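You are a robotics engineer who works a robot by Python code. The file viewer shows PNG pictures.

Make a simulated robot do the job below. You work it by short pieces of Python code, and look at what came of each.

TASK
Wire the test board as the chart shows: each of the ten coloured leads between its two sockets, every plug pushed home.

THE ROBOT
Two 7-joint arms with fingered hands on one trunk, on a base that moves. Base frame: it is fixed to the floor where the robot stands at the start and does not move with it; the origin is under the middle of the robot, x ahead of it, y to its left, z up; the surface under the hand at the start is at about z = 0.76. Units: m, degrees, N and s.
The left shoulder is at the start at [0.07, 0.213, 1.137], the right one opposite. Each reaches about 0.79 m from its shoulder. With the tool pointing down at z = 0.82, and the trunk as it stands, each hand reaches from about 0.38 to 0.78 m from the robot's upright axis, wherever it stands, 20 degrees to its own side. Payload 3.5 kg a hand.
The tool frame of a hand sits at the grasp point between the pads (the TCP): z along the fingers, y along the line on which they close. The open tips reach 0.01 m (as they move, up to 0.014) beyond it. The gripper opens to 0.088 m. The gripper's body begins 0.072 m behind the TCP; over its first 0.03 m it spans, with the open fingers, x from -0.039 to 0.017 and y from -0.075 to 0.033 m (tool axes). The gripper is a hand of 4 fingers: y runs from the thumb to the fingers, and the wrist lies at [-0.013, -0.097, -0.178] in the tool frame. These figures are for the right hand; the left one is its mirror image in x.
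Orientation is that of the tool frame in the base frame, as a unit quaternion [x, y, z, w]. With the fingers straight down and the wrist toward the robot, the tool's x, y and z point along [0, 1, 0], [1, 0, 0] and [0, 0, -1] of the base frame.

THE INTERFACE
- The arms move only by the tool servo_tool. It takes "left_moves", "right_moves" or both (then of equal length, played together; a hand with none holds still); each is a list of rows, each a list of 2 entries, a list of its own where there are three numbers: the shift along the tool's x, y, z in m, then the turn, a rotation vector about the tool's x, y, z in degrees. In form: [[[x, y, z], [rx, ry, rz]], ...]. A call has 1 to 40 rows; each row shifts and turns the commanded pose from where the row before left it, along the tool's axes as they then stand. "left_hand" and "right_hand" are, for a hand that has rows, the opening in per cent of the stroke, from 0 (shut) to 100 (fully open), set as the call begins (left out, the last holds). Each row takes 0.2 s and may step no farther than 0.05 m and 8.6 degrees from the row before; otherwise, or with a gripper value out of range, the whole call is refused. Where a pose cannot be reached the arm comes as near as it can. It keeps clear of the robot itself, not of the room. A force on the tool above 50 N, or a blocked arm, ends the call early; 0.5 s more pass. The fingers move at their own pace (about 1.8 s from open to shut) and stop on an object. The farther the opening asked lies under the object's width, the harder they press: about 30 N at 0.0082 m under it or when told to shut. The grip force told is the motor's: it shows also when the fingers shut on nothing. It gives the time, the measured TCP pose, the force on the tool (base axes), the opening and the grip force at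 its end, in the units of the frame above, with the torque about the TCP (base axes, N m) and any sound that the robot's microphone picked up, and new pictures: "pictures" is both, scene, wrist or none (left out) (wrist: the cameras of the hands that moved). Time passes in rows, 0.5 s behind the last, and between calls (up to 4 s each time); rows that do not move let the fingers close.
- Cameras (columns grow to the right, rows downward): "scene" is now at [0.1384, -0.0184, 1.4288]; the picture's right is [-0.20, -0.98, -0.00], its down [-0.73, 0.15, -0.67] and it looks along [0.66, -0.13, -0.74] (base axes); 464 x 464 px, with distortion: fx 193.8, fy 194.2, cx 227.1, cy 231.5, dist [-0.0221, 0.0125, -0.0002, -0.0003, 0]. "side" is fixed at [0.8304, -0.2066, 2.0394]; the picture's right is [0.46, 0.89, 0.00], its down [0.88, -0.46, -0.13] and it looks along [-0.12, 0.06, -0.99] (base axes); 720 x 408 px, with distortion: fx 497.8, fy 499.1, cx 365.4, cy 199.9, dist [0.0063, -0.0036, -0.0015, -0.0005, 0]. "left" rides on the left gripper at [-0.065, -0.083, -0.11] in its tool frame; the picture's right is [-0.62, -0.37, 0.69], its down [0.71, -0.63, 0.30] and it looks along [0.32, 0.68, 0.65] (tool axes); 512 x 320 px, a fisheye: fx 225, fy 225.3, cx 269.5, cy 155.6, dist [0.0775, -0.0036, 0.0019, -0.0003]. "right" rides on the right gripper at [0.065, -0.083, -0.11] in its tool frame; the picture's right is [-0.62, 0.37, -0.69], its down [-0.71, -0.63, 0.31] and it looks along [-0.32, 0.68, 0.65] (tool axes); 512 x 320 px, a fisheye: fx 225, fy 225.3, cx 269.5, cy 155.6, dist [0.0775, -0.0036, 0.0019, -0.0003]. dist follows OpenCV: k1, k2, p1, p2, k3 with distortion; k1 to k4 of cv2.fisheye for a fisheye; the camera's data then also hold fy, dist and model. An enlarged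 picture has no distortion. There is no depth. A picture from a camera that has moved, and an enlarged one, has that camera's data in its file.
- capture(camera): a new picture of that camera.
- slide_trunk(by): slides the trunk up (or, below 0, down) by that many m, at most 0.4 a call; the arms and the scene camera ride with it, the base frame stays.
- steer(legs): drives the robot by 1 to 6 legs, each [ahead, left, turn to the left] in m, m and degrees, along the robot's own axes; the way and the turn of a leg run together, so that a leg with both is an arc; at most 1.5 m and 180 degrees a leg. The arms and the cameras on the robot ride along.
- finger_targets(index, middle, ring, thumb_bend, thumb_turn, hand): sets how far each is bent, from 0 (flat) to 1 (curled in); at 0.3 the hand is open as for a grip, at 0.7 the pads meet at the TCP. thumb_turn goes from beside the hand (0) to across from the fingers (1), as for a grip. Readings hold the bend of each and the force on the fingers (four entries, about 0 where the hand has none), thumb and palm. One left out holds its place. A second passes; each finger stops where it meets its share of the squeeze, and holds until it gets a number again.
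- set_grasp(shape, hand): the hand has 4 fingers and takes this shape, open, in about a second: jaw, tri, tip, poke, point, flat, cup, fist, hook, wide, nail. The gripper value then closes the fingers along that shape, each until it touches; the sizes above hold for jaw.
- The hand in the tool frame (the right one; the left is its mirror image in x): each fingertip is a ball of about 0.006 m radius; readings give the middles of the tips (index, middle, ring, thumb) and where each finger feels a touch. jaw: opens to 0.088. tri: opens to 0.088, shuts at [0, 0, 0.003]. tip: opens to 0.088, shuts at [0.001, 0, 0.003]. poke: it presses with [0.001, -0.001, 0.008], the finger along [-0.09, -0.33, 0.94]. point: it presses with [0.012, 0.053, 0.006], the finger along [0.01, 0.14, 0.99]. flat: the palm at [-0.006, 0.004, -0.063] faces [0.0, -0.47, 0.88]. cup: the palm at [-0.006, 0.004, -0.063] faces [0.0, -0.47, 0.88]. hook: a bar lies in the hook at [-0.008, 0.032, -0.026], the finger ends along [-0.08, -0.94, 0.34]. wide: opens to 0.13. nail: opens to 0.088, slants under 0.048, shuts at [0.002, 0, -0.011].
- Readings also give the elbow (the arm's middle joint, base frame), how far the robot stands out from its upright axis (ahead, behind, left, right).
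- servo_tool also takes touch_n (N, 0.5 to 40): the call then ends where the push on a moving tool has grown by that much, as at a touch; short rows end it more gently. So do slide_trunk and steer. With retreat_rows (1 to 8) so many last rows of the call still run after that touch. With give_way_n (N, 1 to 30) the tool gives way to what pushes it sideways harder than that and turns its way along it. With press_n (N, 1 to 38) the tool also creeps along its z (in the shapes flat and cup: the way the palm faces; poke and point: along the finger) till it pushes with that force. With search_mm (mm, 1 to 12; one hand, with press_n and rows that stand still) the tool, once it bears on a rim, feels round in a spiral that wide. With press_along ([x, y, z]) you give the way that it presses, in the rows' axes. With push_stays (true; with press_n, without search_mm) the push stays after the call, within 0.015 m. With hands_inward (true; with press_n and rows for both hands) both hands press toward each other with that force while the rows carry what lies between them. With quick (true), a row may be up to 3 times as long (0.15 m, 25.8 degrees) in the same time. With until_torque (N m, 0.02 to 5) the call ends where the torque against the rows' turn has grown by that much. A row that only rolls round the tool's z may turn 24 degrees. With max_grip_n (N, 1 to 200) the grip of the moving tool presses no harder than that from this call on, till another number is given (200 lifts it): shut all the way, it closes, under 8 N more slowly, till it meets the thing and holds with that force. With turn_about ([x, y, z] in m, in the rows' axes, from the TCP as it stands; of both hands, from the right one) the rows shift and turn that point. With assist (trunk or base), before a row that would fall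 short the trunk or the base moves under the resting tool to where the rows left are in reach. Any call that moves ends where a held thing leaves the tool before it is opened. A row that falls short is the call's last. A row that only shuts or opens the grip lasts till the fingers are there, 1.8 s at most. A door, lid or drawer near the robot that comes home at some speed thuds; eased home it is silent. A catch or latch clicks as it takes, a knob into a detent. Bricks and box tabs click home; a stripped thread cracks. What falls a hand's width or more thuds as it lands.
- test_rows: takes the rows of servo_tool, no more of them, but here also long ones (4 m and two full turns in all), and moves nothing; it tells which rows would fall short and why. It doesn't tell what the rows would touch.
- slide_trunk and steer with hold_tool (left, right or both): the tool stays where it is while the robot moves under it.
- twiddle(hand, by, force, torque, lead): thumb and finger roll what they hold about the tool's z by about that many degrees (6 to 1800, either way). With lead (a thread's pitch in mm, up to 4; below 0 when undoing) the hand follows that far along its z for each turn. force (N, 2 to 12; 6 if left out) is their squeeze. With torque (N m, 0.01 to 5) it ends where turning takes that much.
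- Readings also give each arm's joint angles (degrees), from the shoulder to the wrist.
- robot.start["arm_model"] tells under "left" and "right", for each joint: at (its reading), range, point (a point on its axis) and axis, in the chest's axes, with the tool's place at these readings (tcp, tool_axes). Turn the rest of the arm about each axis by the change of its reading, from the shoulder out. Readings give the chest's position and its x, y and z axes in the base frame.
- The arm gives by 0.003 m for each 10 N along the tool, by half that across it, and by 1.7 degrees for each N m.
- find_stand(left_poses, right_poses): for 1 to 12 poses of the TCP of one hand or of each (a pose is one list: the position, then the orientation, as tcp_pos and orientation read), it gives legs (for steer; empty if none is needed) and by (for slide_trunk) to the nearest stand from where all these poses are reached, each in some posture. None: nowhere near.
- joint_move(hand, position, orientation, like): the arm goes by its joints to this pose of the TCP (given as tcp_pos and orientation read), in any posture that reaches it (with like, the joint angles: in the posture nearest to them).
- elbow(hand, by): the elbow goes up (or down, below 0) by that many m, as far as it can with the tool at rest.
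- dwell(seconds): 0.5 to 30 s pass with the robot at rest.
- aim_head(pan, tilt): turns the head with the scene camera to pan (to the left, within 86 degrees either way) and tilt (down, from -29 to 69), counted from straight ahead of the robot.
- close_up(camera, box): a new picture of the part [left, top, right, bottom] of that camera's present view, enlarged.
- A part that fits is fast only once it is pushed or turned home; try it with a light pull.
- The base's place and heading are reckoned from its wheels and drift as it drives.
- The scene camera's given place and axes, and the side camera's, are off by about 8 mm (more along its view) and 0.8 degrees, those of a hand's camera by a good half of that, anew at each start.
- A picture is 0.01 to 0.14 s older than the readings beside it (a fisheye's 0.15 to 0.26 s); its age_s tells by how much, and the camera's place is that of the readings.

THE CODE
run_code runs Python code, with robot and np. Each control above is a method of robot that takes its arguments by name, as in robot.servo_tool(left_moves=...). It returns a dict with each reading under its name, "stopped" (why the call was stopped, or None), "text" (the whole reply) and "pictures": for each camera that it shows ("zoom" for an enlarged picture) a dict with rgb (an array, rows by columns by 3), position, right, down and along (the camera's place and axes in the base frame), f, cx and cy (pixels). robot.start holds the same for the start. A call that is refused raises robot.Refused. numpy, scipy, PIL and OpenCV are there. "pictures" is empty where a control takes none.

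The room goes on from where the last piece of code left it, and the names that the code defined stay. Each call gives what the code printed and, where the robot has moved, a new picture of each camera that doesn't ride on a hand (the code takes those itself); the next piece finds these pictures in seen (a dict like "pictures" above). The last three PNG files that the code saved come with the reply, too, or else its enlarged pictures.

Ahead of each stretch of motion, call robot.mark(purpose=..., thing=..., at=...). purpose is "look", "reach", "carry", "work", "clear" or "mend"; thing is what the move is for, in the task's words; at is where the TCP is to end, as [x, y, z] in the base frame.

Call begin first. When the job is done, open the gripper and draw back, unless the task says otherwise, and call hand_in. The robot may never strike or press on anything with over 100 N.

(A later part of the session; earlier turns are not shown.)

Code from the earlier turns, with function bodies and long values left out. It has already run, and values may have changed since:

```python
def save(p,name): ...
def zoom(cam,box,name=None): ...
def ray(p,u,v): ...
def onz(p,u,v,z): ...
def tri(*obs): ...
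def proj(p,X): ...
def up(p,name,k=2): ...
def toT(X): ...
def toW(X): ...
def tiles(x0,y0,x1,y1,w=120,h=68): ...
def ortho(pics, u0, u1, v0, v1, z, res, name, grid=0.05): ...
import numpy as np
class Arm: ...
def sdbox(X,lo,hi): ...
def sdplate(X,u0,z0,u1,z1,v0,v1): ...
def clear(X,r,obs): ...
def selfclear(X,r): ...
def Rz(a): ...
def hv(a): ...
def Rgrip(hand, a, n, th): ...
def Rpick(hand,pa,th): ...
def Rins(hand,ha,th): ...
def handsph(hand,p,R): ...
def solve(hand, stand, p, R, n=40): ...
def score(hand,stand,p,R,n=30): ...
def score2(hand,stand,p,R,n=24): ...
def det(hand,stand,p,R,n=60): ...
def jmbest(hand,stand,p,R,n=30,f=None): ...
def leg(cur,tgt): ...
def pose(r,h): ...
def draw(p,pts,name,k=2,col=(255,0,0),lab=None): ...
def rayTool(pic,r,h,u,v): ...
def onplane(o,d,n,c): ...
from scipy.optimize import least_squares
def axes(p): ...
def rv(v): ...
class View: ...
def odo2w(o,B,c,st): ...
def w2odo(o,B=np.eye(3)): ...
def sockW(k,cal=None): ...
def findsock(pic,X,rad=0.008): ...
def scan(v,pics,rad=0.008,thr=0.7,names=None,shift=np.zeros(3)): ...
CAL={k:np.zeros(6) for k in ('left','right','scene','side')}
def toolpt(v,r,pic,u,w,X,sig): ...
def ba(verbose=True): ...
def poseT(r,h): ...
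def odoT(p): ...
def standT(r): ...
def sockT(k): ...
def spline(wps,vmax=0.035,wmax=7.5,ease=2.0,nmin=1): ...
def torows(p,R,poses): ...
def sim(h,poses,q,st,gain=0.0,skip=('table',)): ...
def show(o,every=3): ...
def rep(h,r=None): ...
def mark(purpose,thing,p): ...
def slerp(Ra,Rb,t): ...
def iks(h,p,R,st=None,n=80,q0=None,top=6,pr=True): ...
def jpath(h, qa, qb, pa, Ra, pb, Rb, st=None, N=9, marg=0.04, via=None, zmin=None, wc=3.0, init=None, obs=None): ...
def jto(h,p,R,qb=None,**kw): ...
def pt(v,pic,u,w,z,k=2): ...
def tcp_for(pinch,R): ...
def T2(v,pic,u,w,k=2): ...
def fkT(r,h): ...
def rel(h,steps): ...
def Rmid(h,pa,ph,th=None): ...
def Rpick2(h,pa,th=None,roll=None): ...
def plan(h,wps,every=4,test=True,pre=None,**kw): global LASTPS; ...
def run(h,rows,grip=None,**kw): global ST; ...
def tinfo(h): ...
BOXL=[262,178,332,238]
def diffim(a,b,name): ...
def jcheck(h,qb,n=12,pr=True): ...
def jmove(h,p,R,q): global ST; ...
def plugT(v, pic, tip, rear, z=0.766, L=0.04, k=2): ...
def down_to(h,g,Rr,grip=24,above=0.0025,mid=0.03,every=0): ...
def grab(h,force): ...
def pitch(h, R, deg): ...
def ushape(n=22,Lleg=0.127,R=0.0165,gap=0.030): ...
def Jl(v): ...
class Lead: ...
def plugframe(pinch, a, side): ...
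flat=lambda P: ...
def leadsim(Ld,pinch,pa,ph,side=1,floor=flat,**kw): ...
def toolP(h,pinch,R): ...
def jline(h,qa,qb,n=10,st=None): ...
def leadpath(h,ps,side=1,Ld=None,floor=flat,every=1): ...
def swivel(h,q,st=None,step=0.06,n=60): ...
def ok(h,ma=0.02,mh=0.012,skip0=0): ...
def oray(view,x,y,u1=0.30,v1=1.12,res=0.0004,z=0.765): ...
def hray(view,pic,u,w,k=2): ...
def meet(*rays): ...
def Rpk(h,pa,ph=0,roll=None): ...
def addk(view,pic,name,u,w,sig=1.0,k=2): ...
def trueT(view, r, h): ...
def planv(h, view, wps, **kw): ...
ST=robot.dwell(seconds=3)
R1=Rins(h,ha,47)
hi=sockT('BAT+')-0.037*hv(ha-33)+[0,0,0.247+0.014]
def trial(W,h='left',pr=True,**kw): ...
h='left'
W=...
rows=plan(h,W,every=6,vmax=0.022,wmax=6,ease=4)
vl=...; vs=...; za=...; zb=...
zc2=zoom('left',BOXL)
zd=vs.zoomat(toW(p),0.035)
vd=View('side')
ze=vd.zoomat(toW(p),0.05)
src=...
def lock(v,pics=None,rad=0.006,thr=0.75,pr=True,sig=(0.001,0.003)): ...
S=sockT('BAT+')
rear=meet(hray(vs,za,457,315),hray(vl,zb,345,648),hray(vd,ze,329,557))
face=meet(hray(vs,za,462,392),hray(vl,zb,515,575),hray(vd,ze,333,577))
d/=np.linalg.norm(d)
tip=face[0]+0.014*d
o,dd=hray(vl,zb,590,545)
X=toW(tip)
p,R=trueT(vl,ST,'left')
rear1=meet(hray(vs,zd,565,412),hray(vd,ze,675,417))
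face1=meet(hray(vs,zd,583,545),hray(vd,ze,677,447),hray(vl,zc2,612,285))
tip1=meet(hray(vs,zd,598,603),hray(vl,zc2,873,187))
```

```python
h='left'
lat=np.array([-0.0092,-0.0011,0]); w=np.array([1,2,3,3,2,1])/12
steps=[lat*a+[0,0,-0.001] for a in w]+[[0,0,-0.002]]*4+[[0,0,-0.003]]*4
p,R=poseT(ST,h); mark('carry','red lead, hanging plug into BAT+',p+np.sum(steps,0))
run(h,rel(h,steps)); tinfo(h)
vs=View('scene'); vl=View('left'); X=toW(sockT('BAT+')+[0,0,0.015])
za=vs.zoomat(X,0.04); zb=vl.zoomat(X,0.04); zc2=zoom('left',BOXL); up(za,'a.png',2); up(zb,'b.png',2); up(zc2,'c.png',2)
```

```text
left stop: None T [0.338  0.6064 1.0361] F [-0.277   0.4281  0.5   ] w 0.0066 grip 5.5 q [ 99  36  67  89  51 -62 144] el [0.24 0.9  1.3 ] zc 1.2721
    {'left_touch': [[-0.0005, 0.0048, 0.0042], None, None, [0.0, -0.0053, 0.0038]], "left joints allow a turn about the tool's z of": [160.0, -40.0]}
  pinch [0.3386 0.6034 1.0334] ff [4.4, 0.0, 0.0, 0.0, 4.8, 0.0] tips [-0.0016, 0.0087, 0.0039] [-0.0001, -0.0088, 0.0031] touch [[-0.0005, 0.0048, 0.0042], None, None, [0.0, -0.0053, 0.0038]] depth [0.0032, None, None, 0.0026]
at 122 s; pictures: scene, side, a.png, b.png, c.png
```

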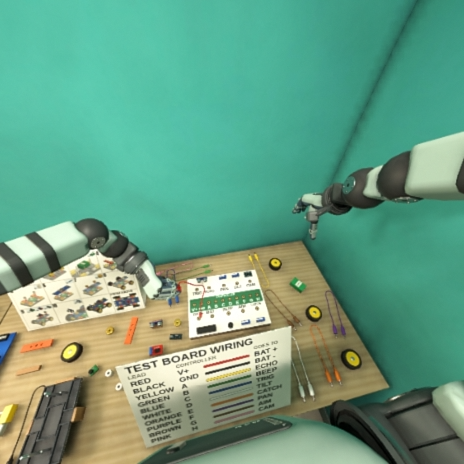

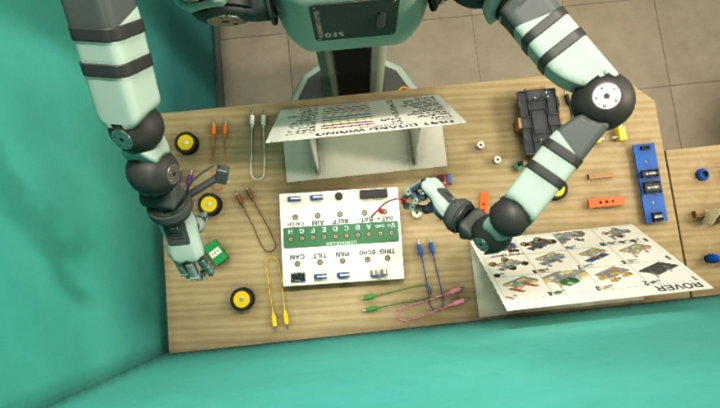

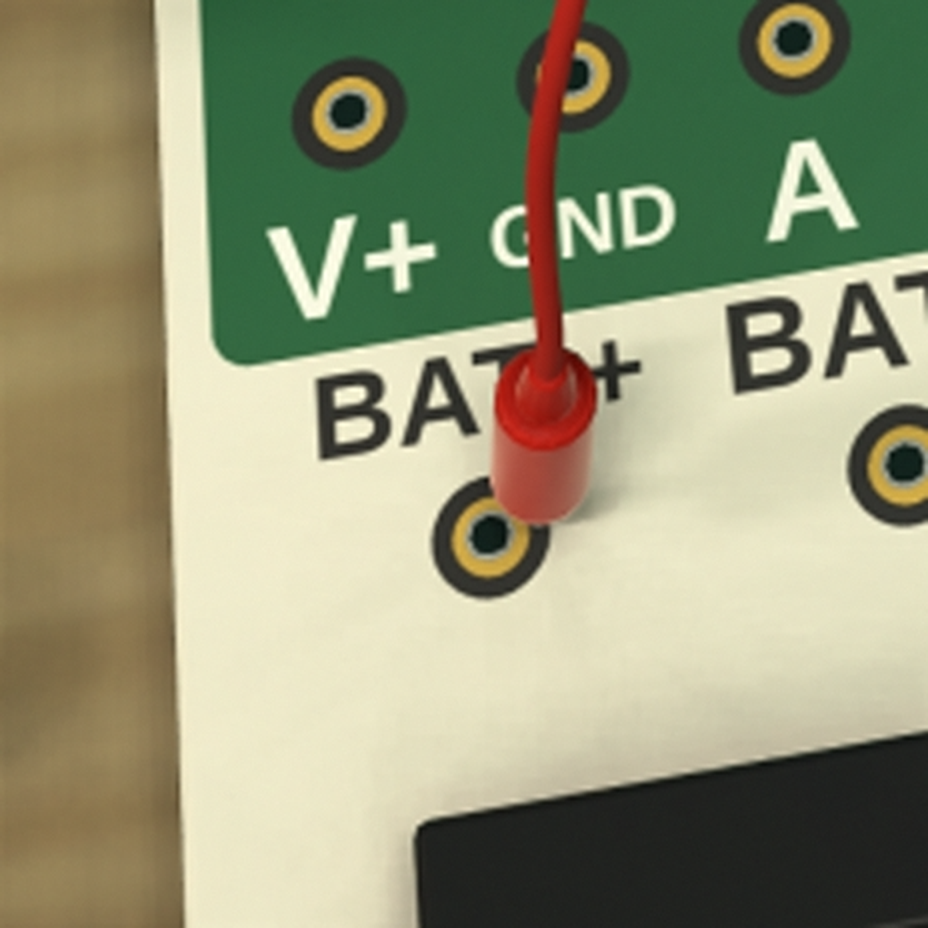

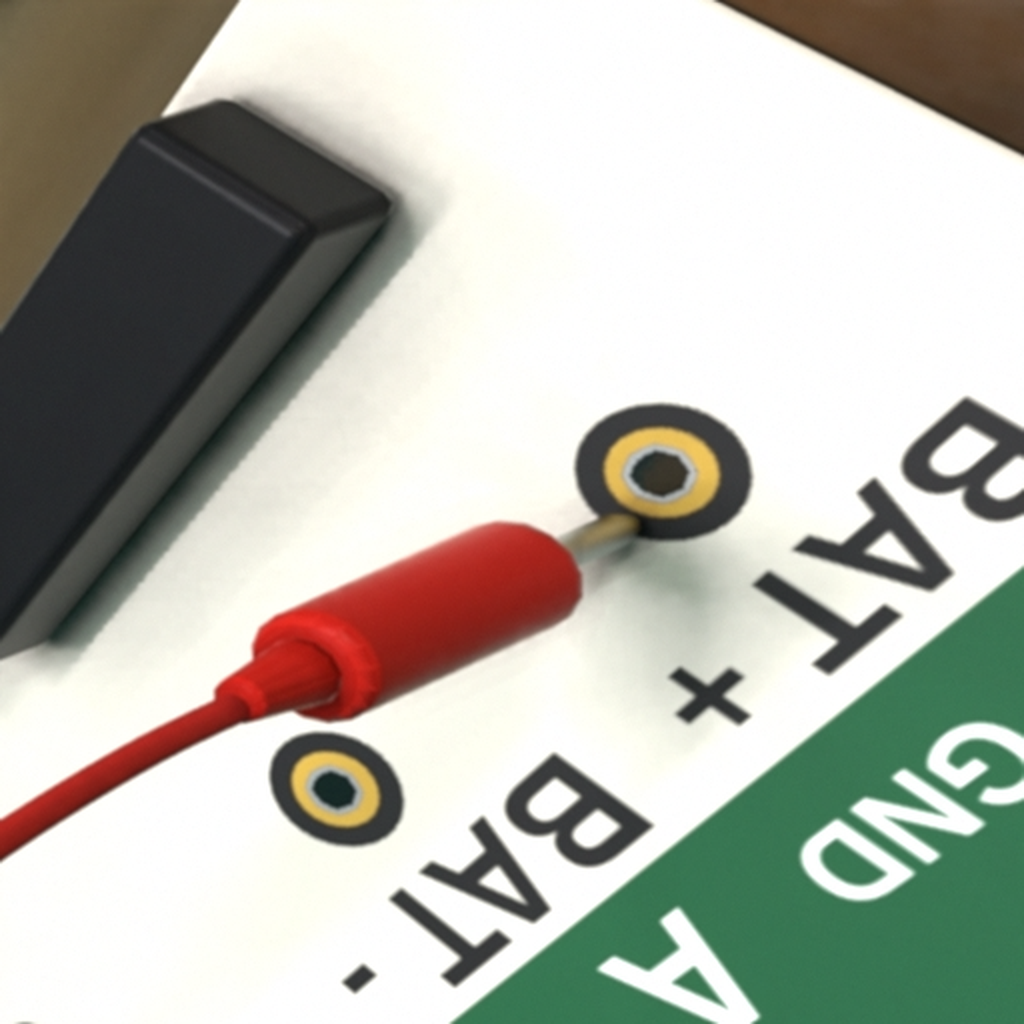

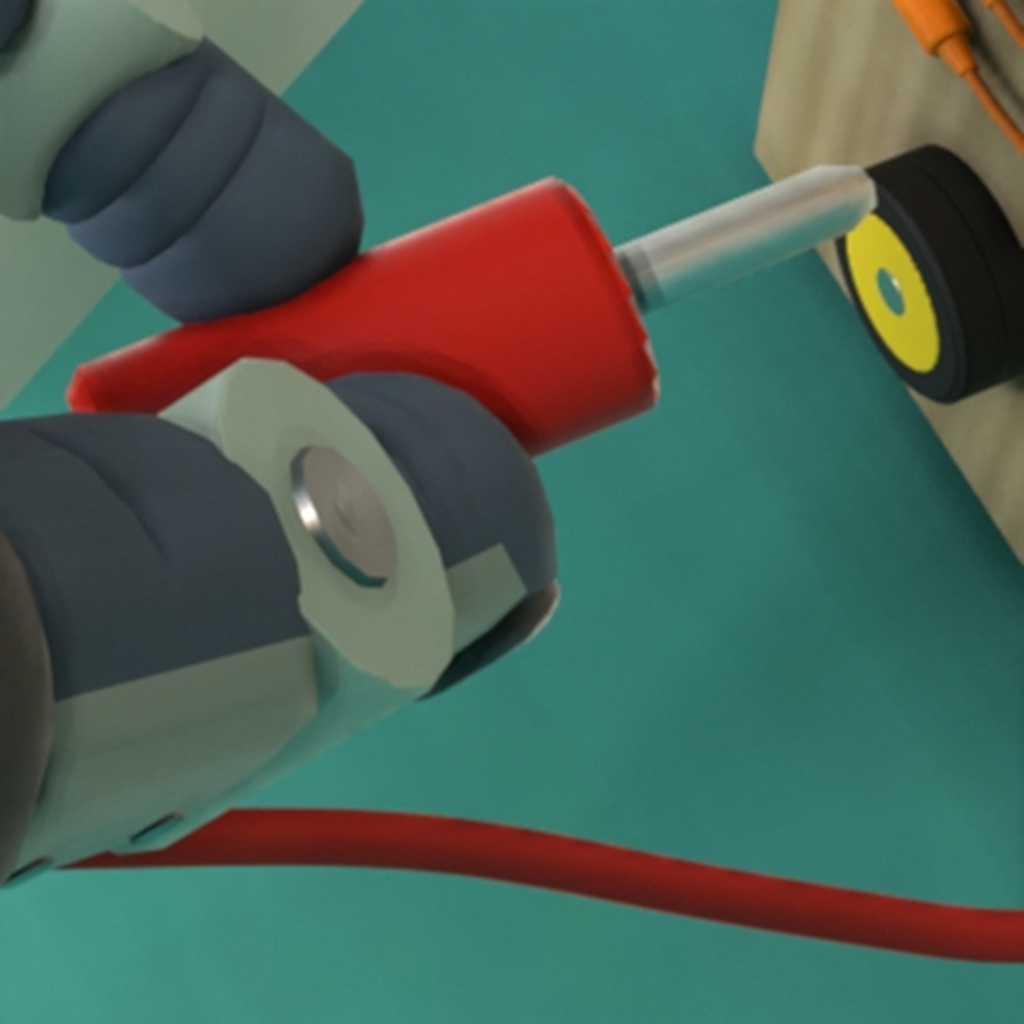

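```python
vs=View('scene'); vl=View('left'); vd=View('side'); X=toW(sockT('BAT+')+[0,0,0.015])
za=vs.zoomat(X,0.04); zb=vl.zoomat(X,0.04); ze=vd.zoomat(X,0.04)
for v in (vs,vl,vd):
    for k in ('GND','ECHO'): v.zoomat(sockW(k),0.06)
    lock(v)
up(za,'a.png',2); up(zb,'b.png',2); up(ze,'c.png',2)
print(pt(vl,zb,636,520,0.7995)-sockT('BAT+'))
```

```text
scene locked on ['V+', 'A', 'BAT-', 'TRIG', 'ECHO'] err mm 0.03 d [ 0.3 -0.  -0.3] [-0.   -0.01  0.01]
left locked on ['V+', 'GND', 'ECHO'] err mm 0.06 d [-2.6 -1.5  1.4] [-0.4   0.39 -0.09]
side locked on ['V+', 'GND', 'A', 'B', 'C', 'BAT-', 'TRIG', 'ECHO', 'PAN'] err mm 0.02 d [ 0.  -0.   0.2] [-0.    0.    0.01]
[ 0.0016 -0.0051  0.0004]
at 122 s; pictures: a.png, b.png, c.png
```

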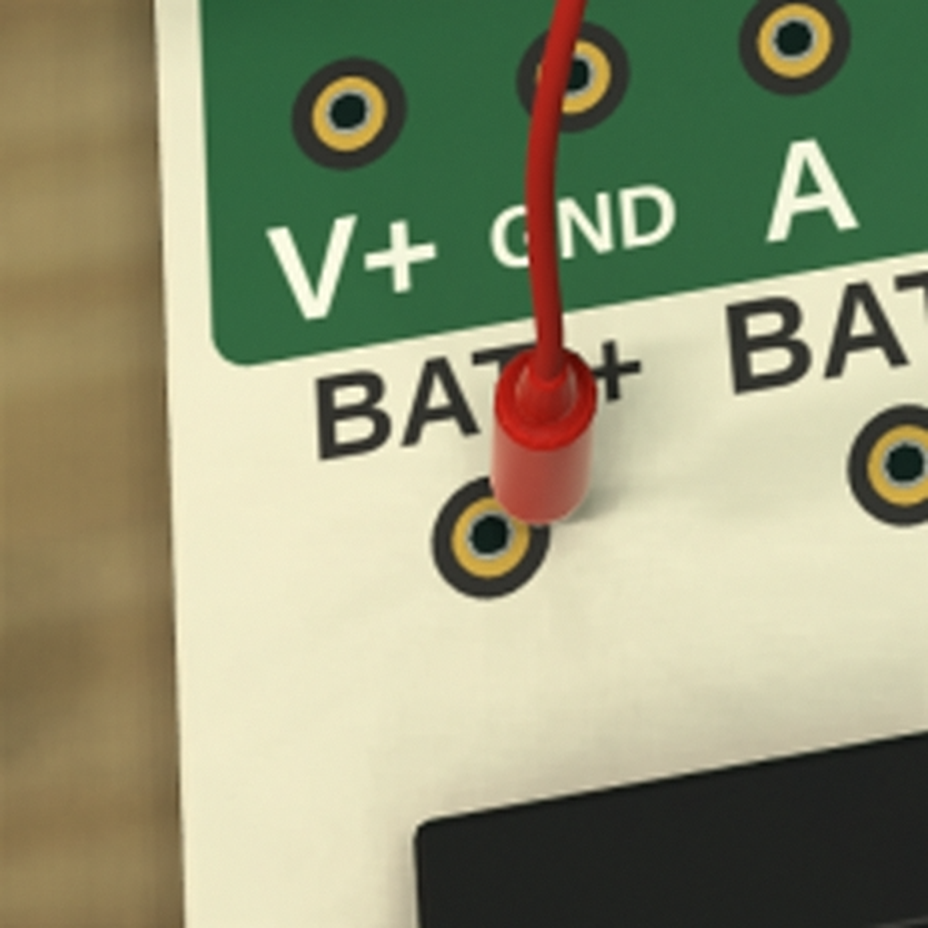

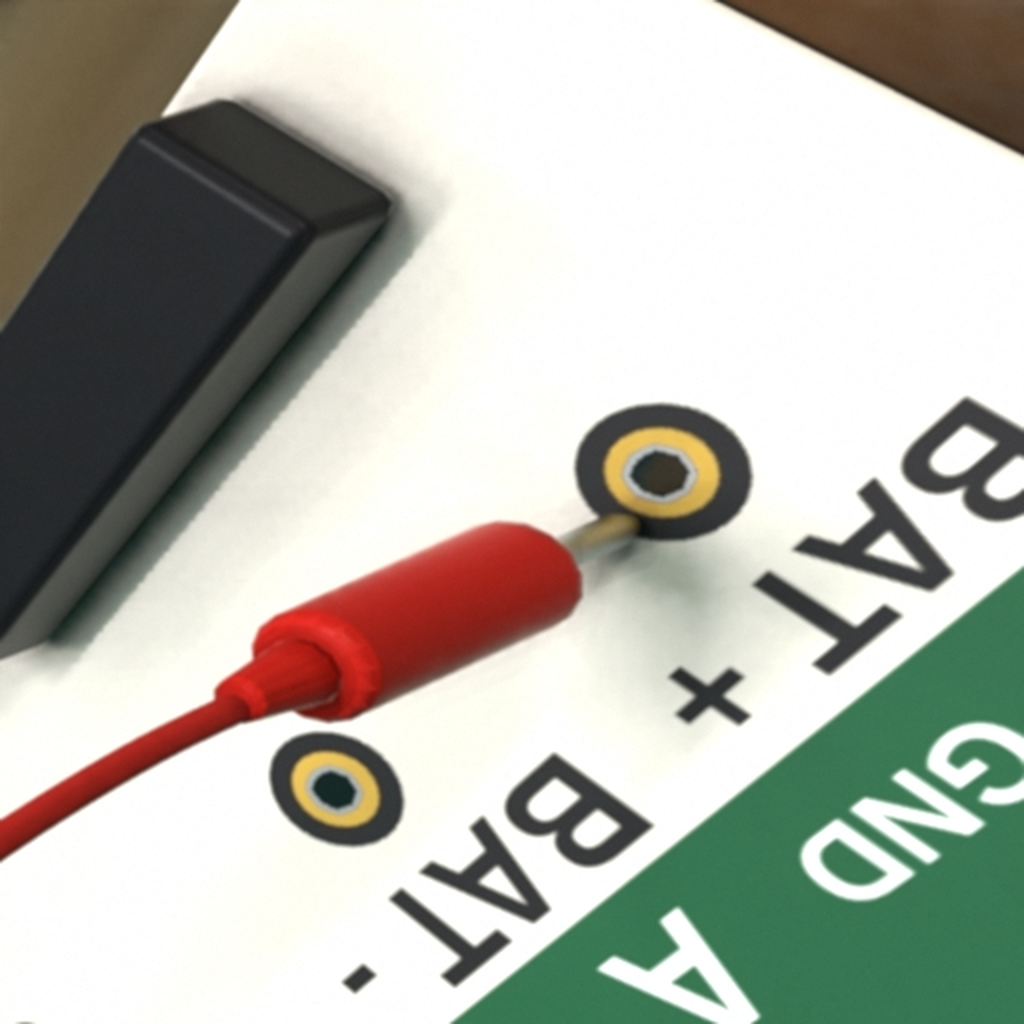

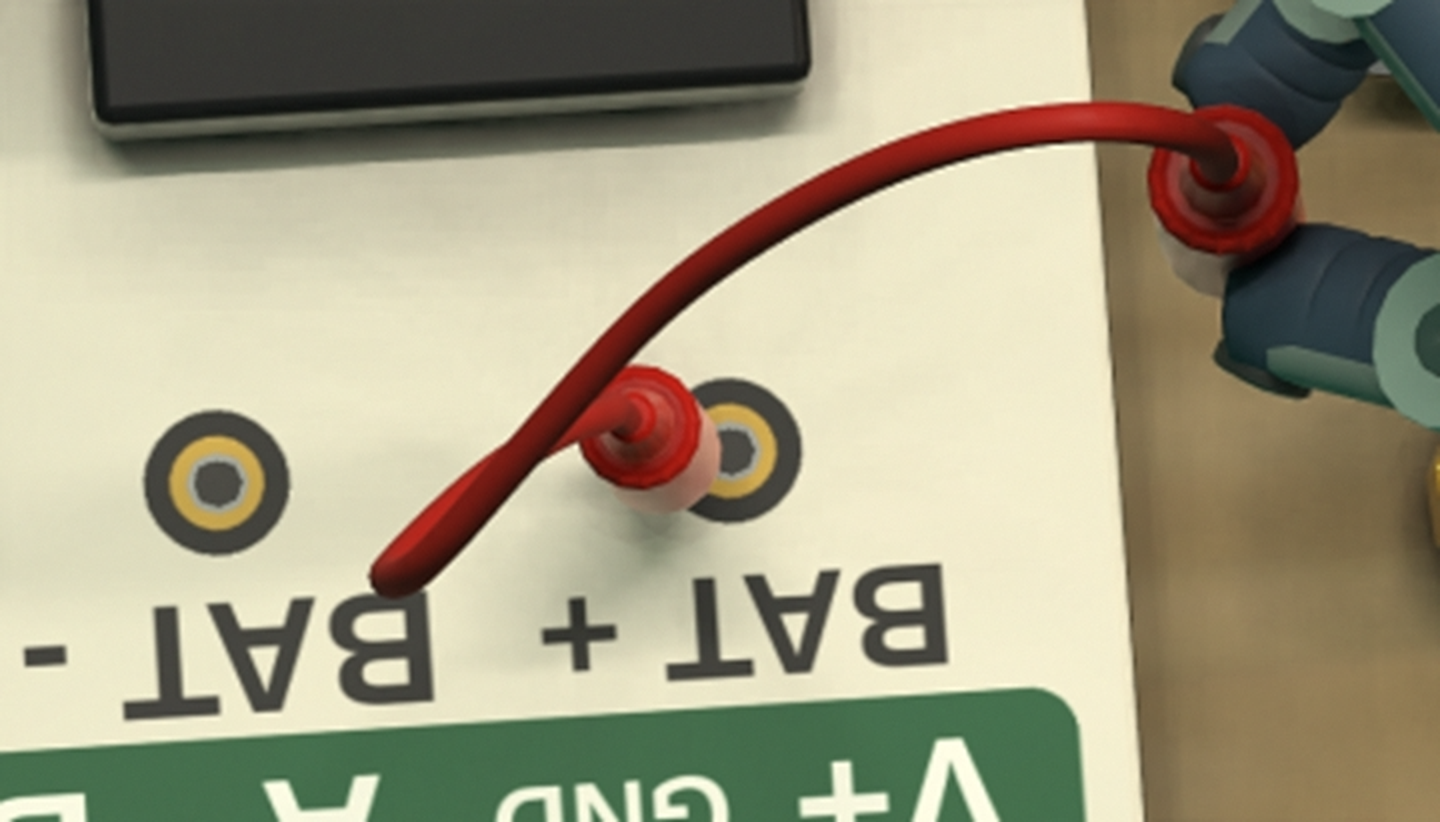

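```python
h='left'
steps=[[0,0,0.003],[0,0.0005,0.005],[-0.0004,0.001,0.005],[-0.0005,0.0015,0.002],[-0.0004,0.0013,0.001],[-0.0003,0.0008,0],[0,0,0]]
p,R=poseT(ST,h); mark('mend','red lead, hanging plug into BAT+',p+np.sum(steps,0))
run(h,rel(h,steps)); tinfo(h)
```

```text
left stop: None T [0.336  0.6112 1.0524] F [-0.0755 -0.3526 -0.3   ] w 0.0052 grip 6.1 q [101  38  68  90  52 -63 145] el [0.23 0.91 1.31] zc 1.2721
    {'left_touch': [[0.0006, 0.0058, 0.005], None, None, [0.0005, -0.0042, 0.0039]], "left joints allow a turn about the tool's z of": [360.0, -30.0]}
  pinch [0.3365 0.6083 1.0497] ff [4.2, 0.1, 0.0, 0.0, 4.3, 0.1] tips [-0.0016, 0.0087, 0.0039] [-0.0008, -0.0085, 0.0032] touch [[0.0006, 0.0058, 0.005], None, None, [0.0005, -0.0042, 0.0039]] depth [0.0029, None, None, 0.0023]
at 124 s; pictures: scene, side
```

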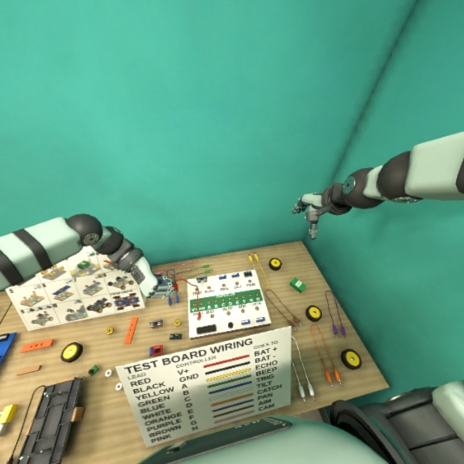

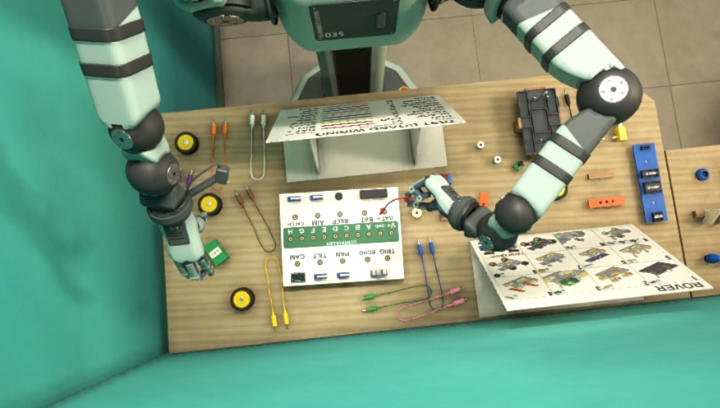

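```python
def look3(X,half=0.04,hand='left',extra=('GND','ECHO')):
    global vs,vl,vd,za,zb,ze
    vs=View('scene'); vl=View(hand); vd=View('side'); X=toW(X)
    za=vs.zoomat(X,half); zb=vl.zoomat(X,half); ze=vd.zoomat(X,half)
    for v in (vs,vl,vd):
        for k in extra: v.zoomat(sockW(k),0.06)
        lock(v)
    up(za,'a.png',2); up(zb,'b.png',2); up(ze,'c.png',2)
look3(sockT('BAT+')+[0,0,0.015],0.03)
```

```text
scene locked on ['GND', 'V+', 'A', 'BAT-', 'ECHO'] err mm 0.03 d [ 0.2 -0.  -0.2] [-0.01 -0.02  0.01]
left locked on ['BAT-', 'V+', 'GND', 'B', 'C', 'BAT+', 'A', 'ECHO', 'PAN'] err mm 0.08 d [-2.1 -1.9  0.1] [-0.16  0.26 -0.15]
side locked on ['V+', 'GND', 'A', 'B', 'C', 'BAT-', 'TRIG', 'ECHO', 'PAN'] err mm 0.02 d [ 0.  -0.   0.2] [-0.    0.    0.01]
at 124 s; pictures: a.png, b.png, c.png
```

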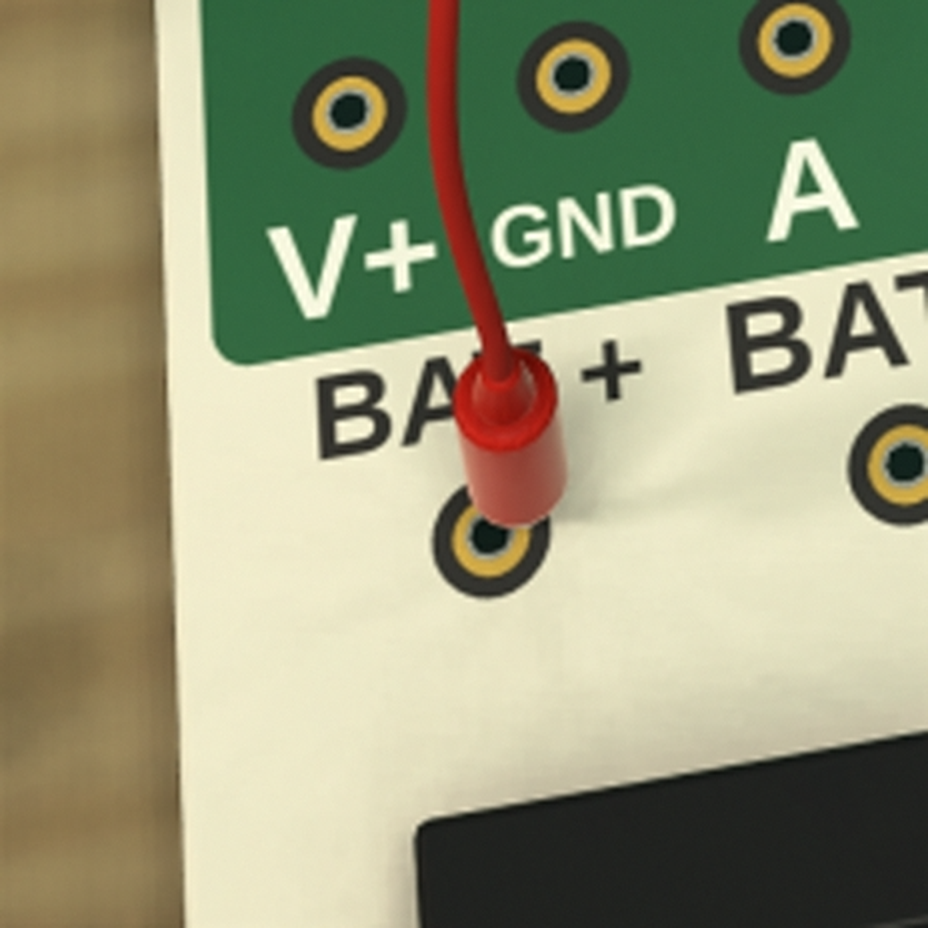

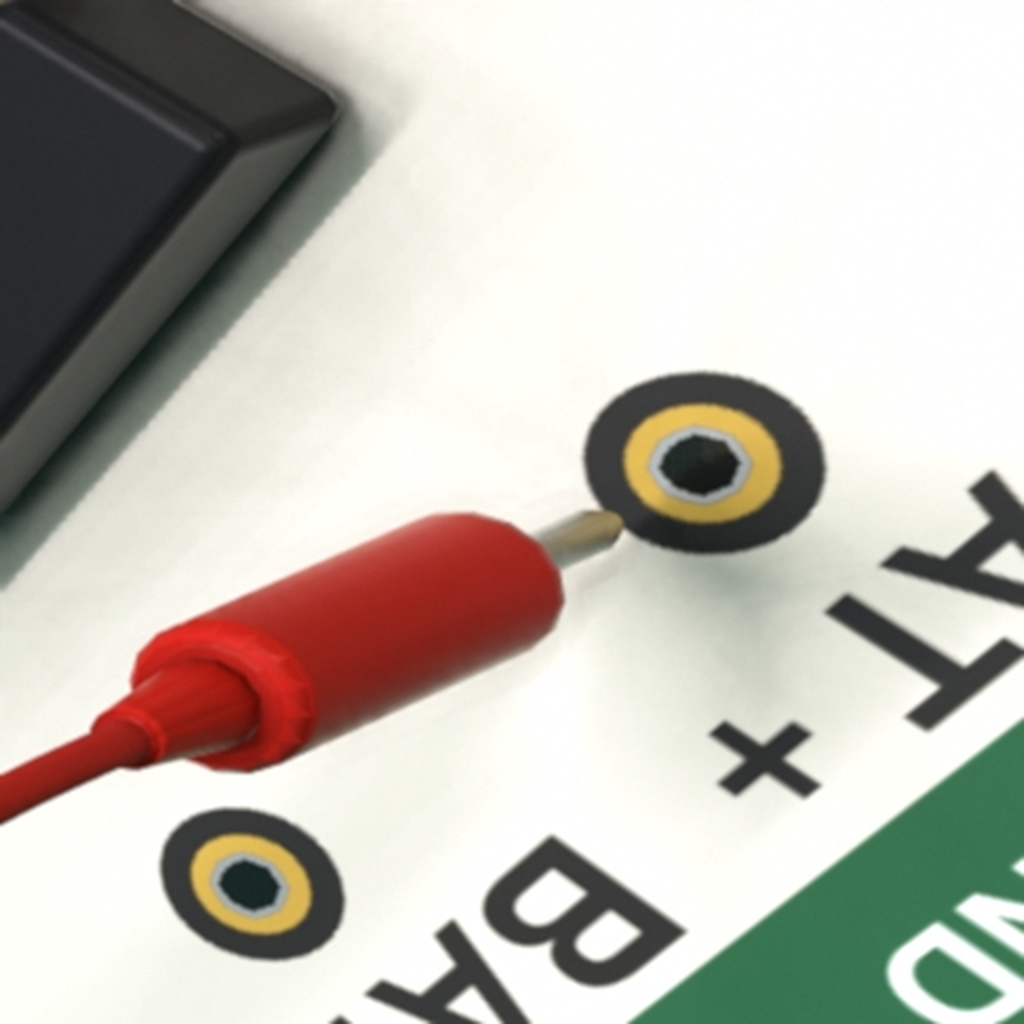

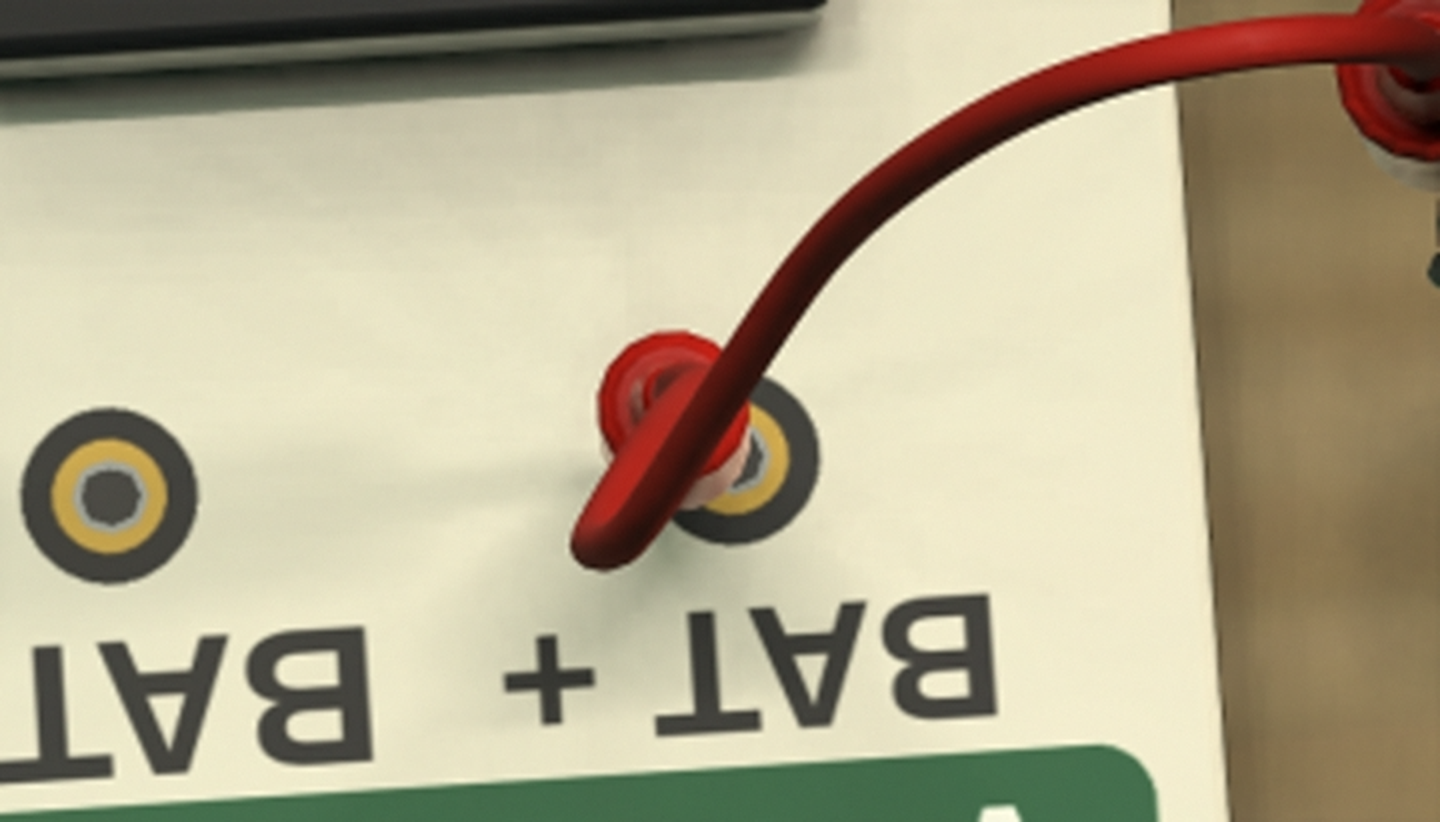

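```python
S=sockT('BAT+')
rear=meet(hray(vs,za,506,400),hray(vl,zb,225,696),hray(vd,ze,674,406)); face=meet(hray(vs,za,516,474),hray(vl,zb,480,580),hray(vd,ze,678,436)); print(rear,face)
d=(face[0]-rear[0]); print(np.linalg.norm(d)); d/=np.linalg.norm(d); tip=face[0]+0.014*d; print('dir',d,'tip',tip-S)
o,dd=hray(vl,zb,620,521); X=toW(tip); print('tip by hand cam',toT(o+dd*((X-o)@dd))-S)
p,R=trueT(vl,ST,'left'); print(p)
zc2=zoom('left',BOXL); zd=vs.zoomat(toW(p),0.025); zf=vd.zoomat(toW(p),0.025)
up(zc2,'a.png',2); up(zd,'b.png',2); up(zf,'c.png',2)
```

```text
(array([0.3297, 0.5639, 0.8415]), np.float64(0.0002)) (array([0.3297, 0.5653, 0.817 ]), np.float64(0.0002))
0.024531938896942593
dir [-0.      0.0575 -0.9983] tip [-0.0001 -0.0041  0.0039]
tip by hand cam [-0.     -0.0042  0.004 ]
[0.3343 0.6088 1.0533]
at 124 s; pictures: a.png, b.png, c.png
```

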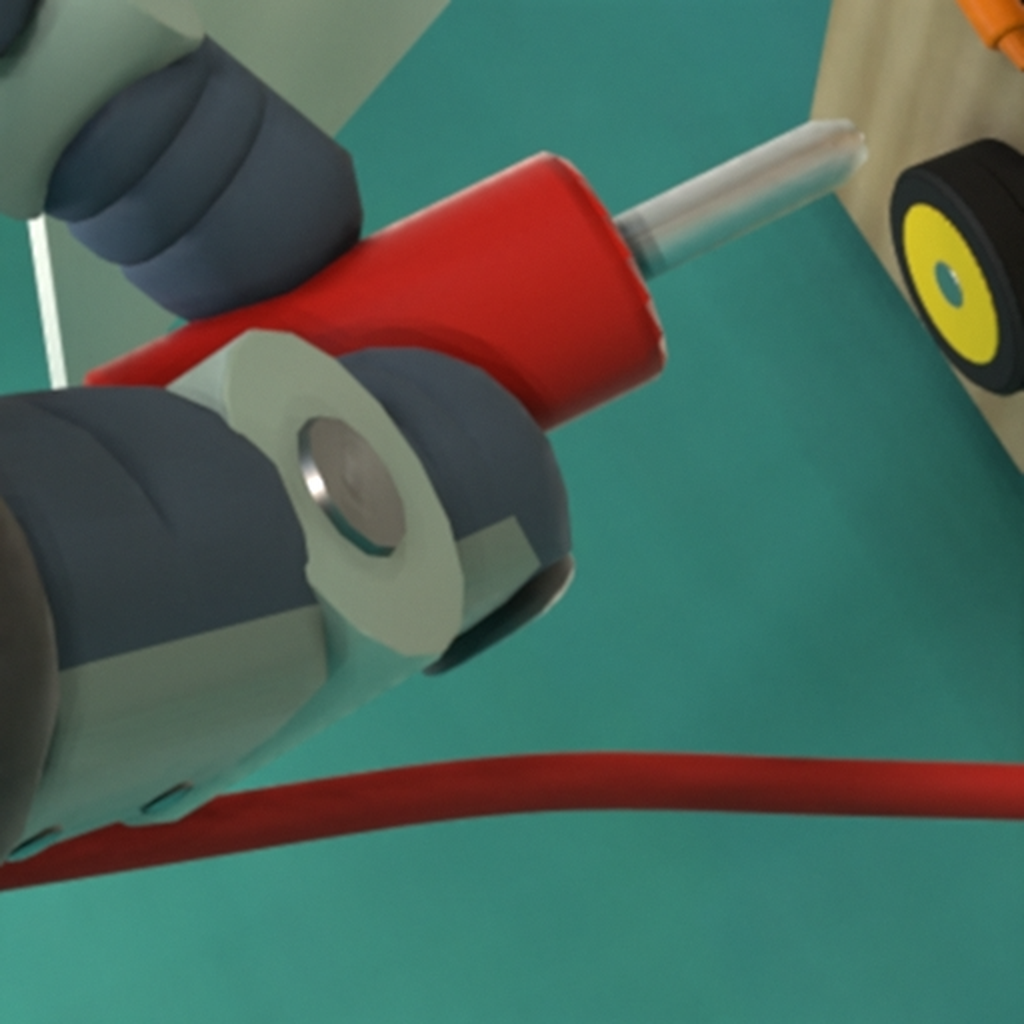

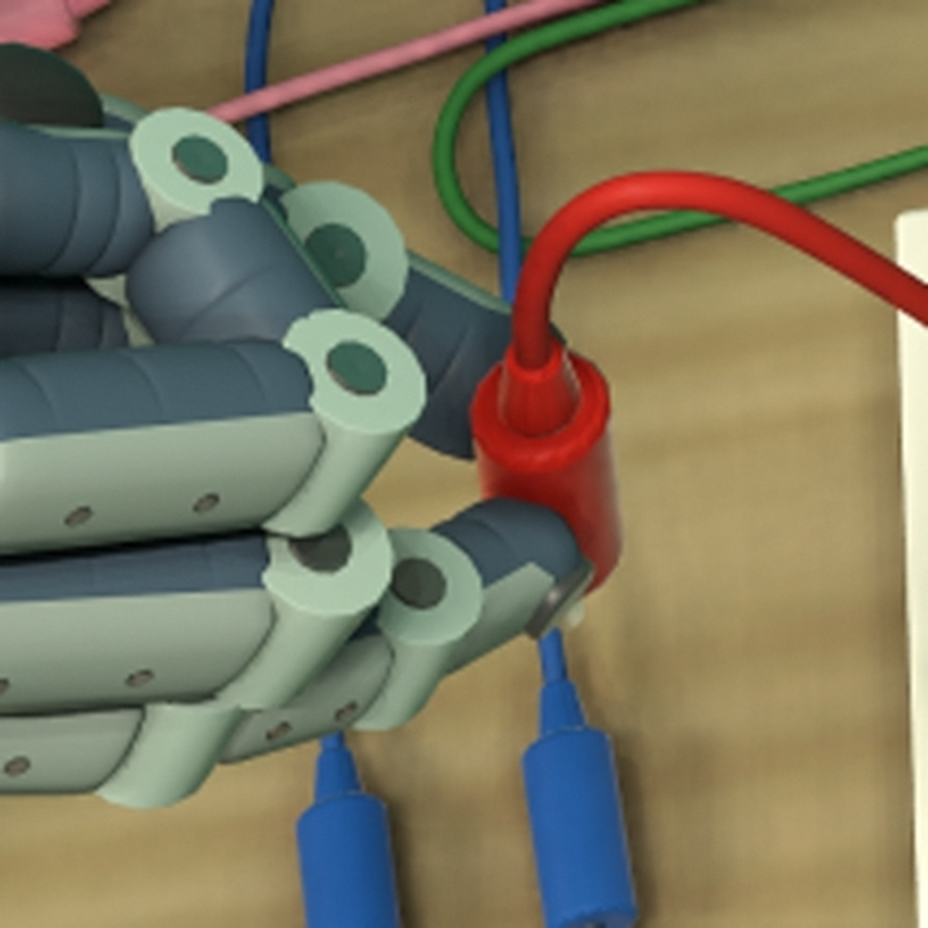

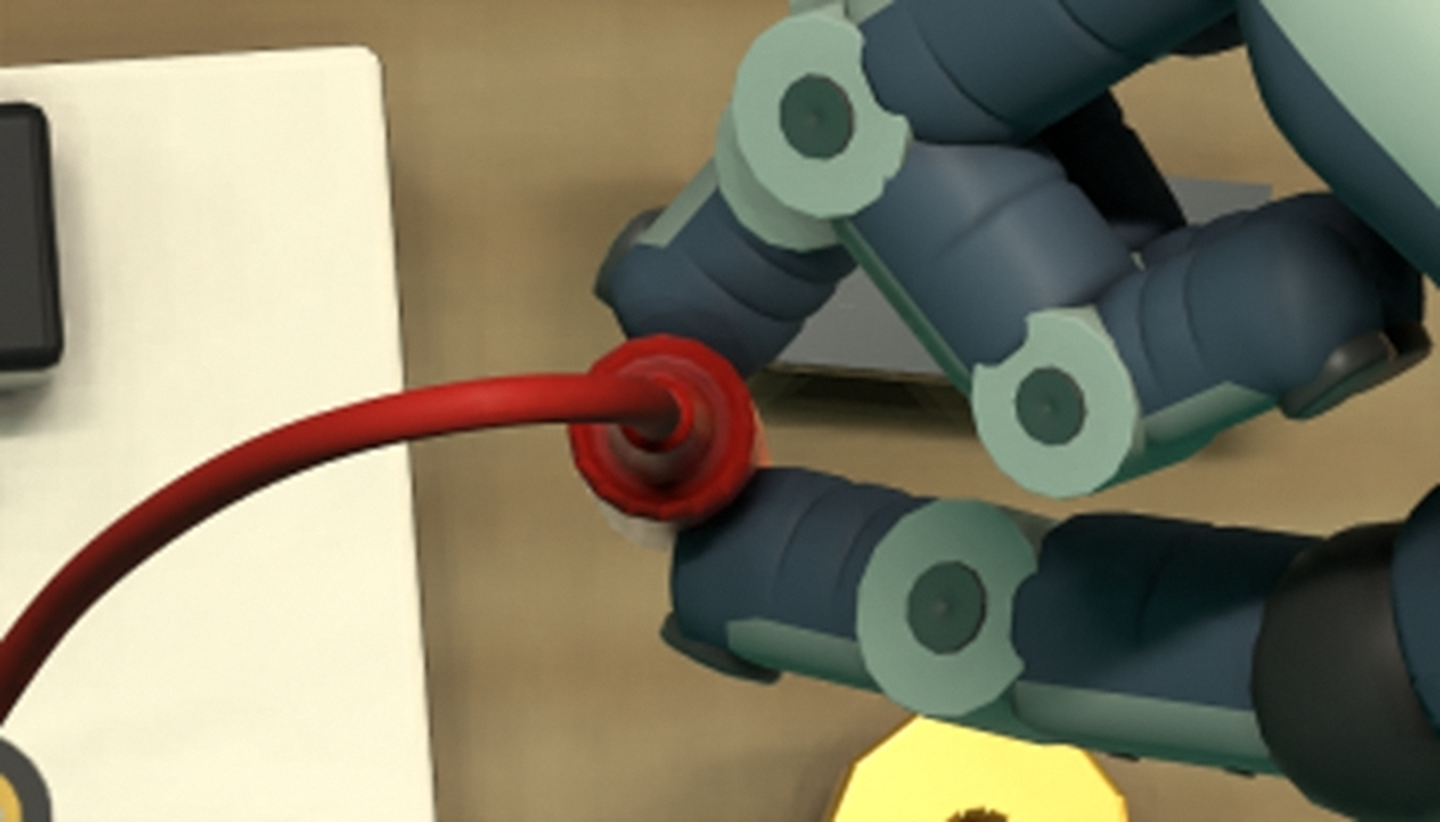

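```python
h='left'
run(h,rel(h,[[0,0.0013,-0.0005],[0,0.0012,-0.0005],[0,0,0],[0,0,0]])); tinfo(h)
look3(sockT('BAT+')+[0,0,0.015],0.03)
```

```text
left stop: None T [0.3366 0.6128 1.0541] F [-1.1912 -0.7943 -0.7   ] w 0.0071 grip 5.3 q [101  38  67  90  52 -64 145] el [0.23 0.91 1.31] zc 1.2721
    {'left_mean force': [0.25, 0.18, -0.12], 'left_touch': [[-0.0001, 0.0061, 0.0041], None, None, [0.0005, -0.0038, 0.004]], 'right_mean force': [0.41, -0.22, -0.06], "left joints allow a turn about the tool's z of": [360.0, -30.0]}
  pinch [0.3371 0.6099 1.0514] ff [4.3, 0.0, 0.0, 0.0, 4.3, 0.1] tips [-0.0016, 0.0087, 0.0039] [0.0, -0.008, 0.0025] touch [[-0.0001, 0.0061, 0.0041], None, None, [0.0005, -0.0038, 0.004]] depth [0.0028, None, None, 0.0023]
scene locked on ['V+', 'GND', 'A', 'BAT-', 'ECHO'] err mm 0.03 d [ 0.2 -0.  -0.2] [-0.   -0.02  0.01]
left locked on ['BAT-', 'V+', 'GND', 'B', 'BAT+', 'ECHO', 'A'] err mm 0.10 d [-1.5 -3.2  0.1] [-0.32  0.17 -0.09]
side locked on ['V+', 'GND', 'A', 'B', 'C', 'BAT-', 'TRIG', 'ECHO', 'PAN'] err mm 0.02 d [ 0.  -0.   0.2] [-0.    0.    0.01]
at 125 s; pictures: scene, side, a.png, b.png, c.png
```

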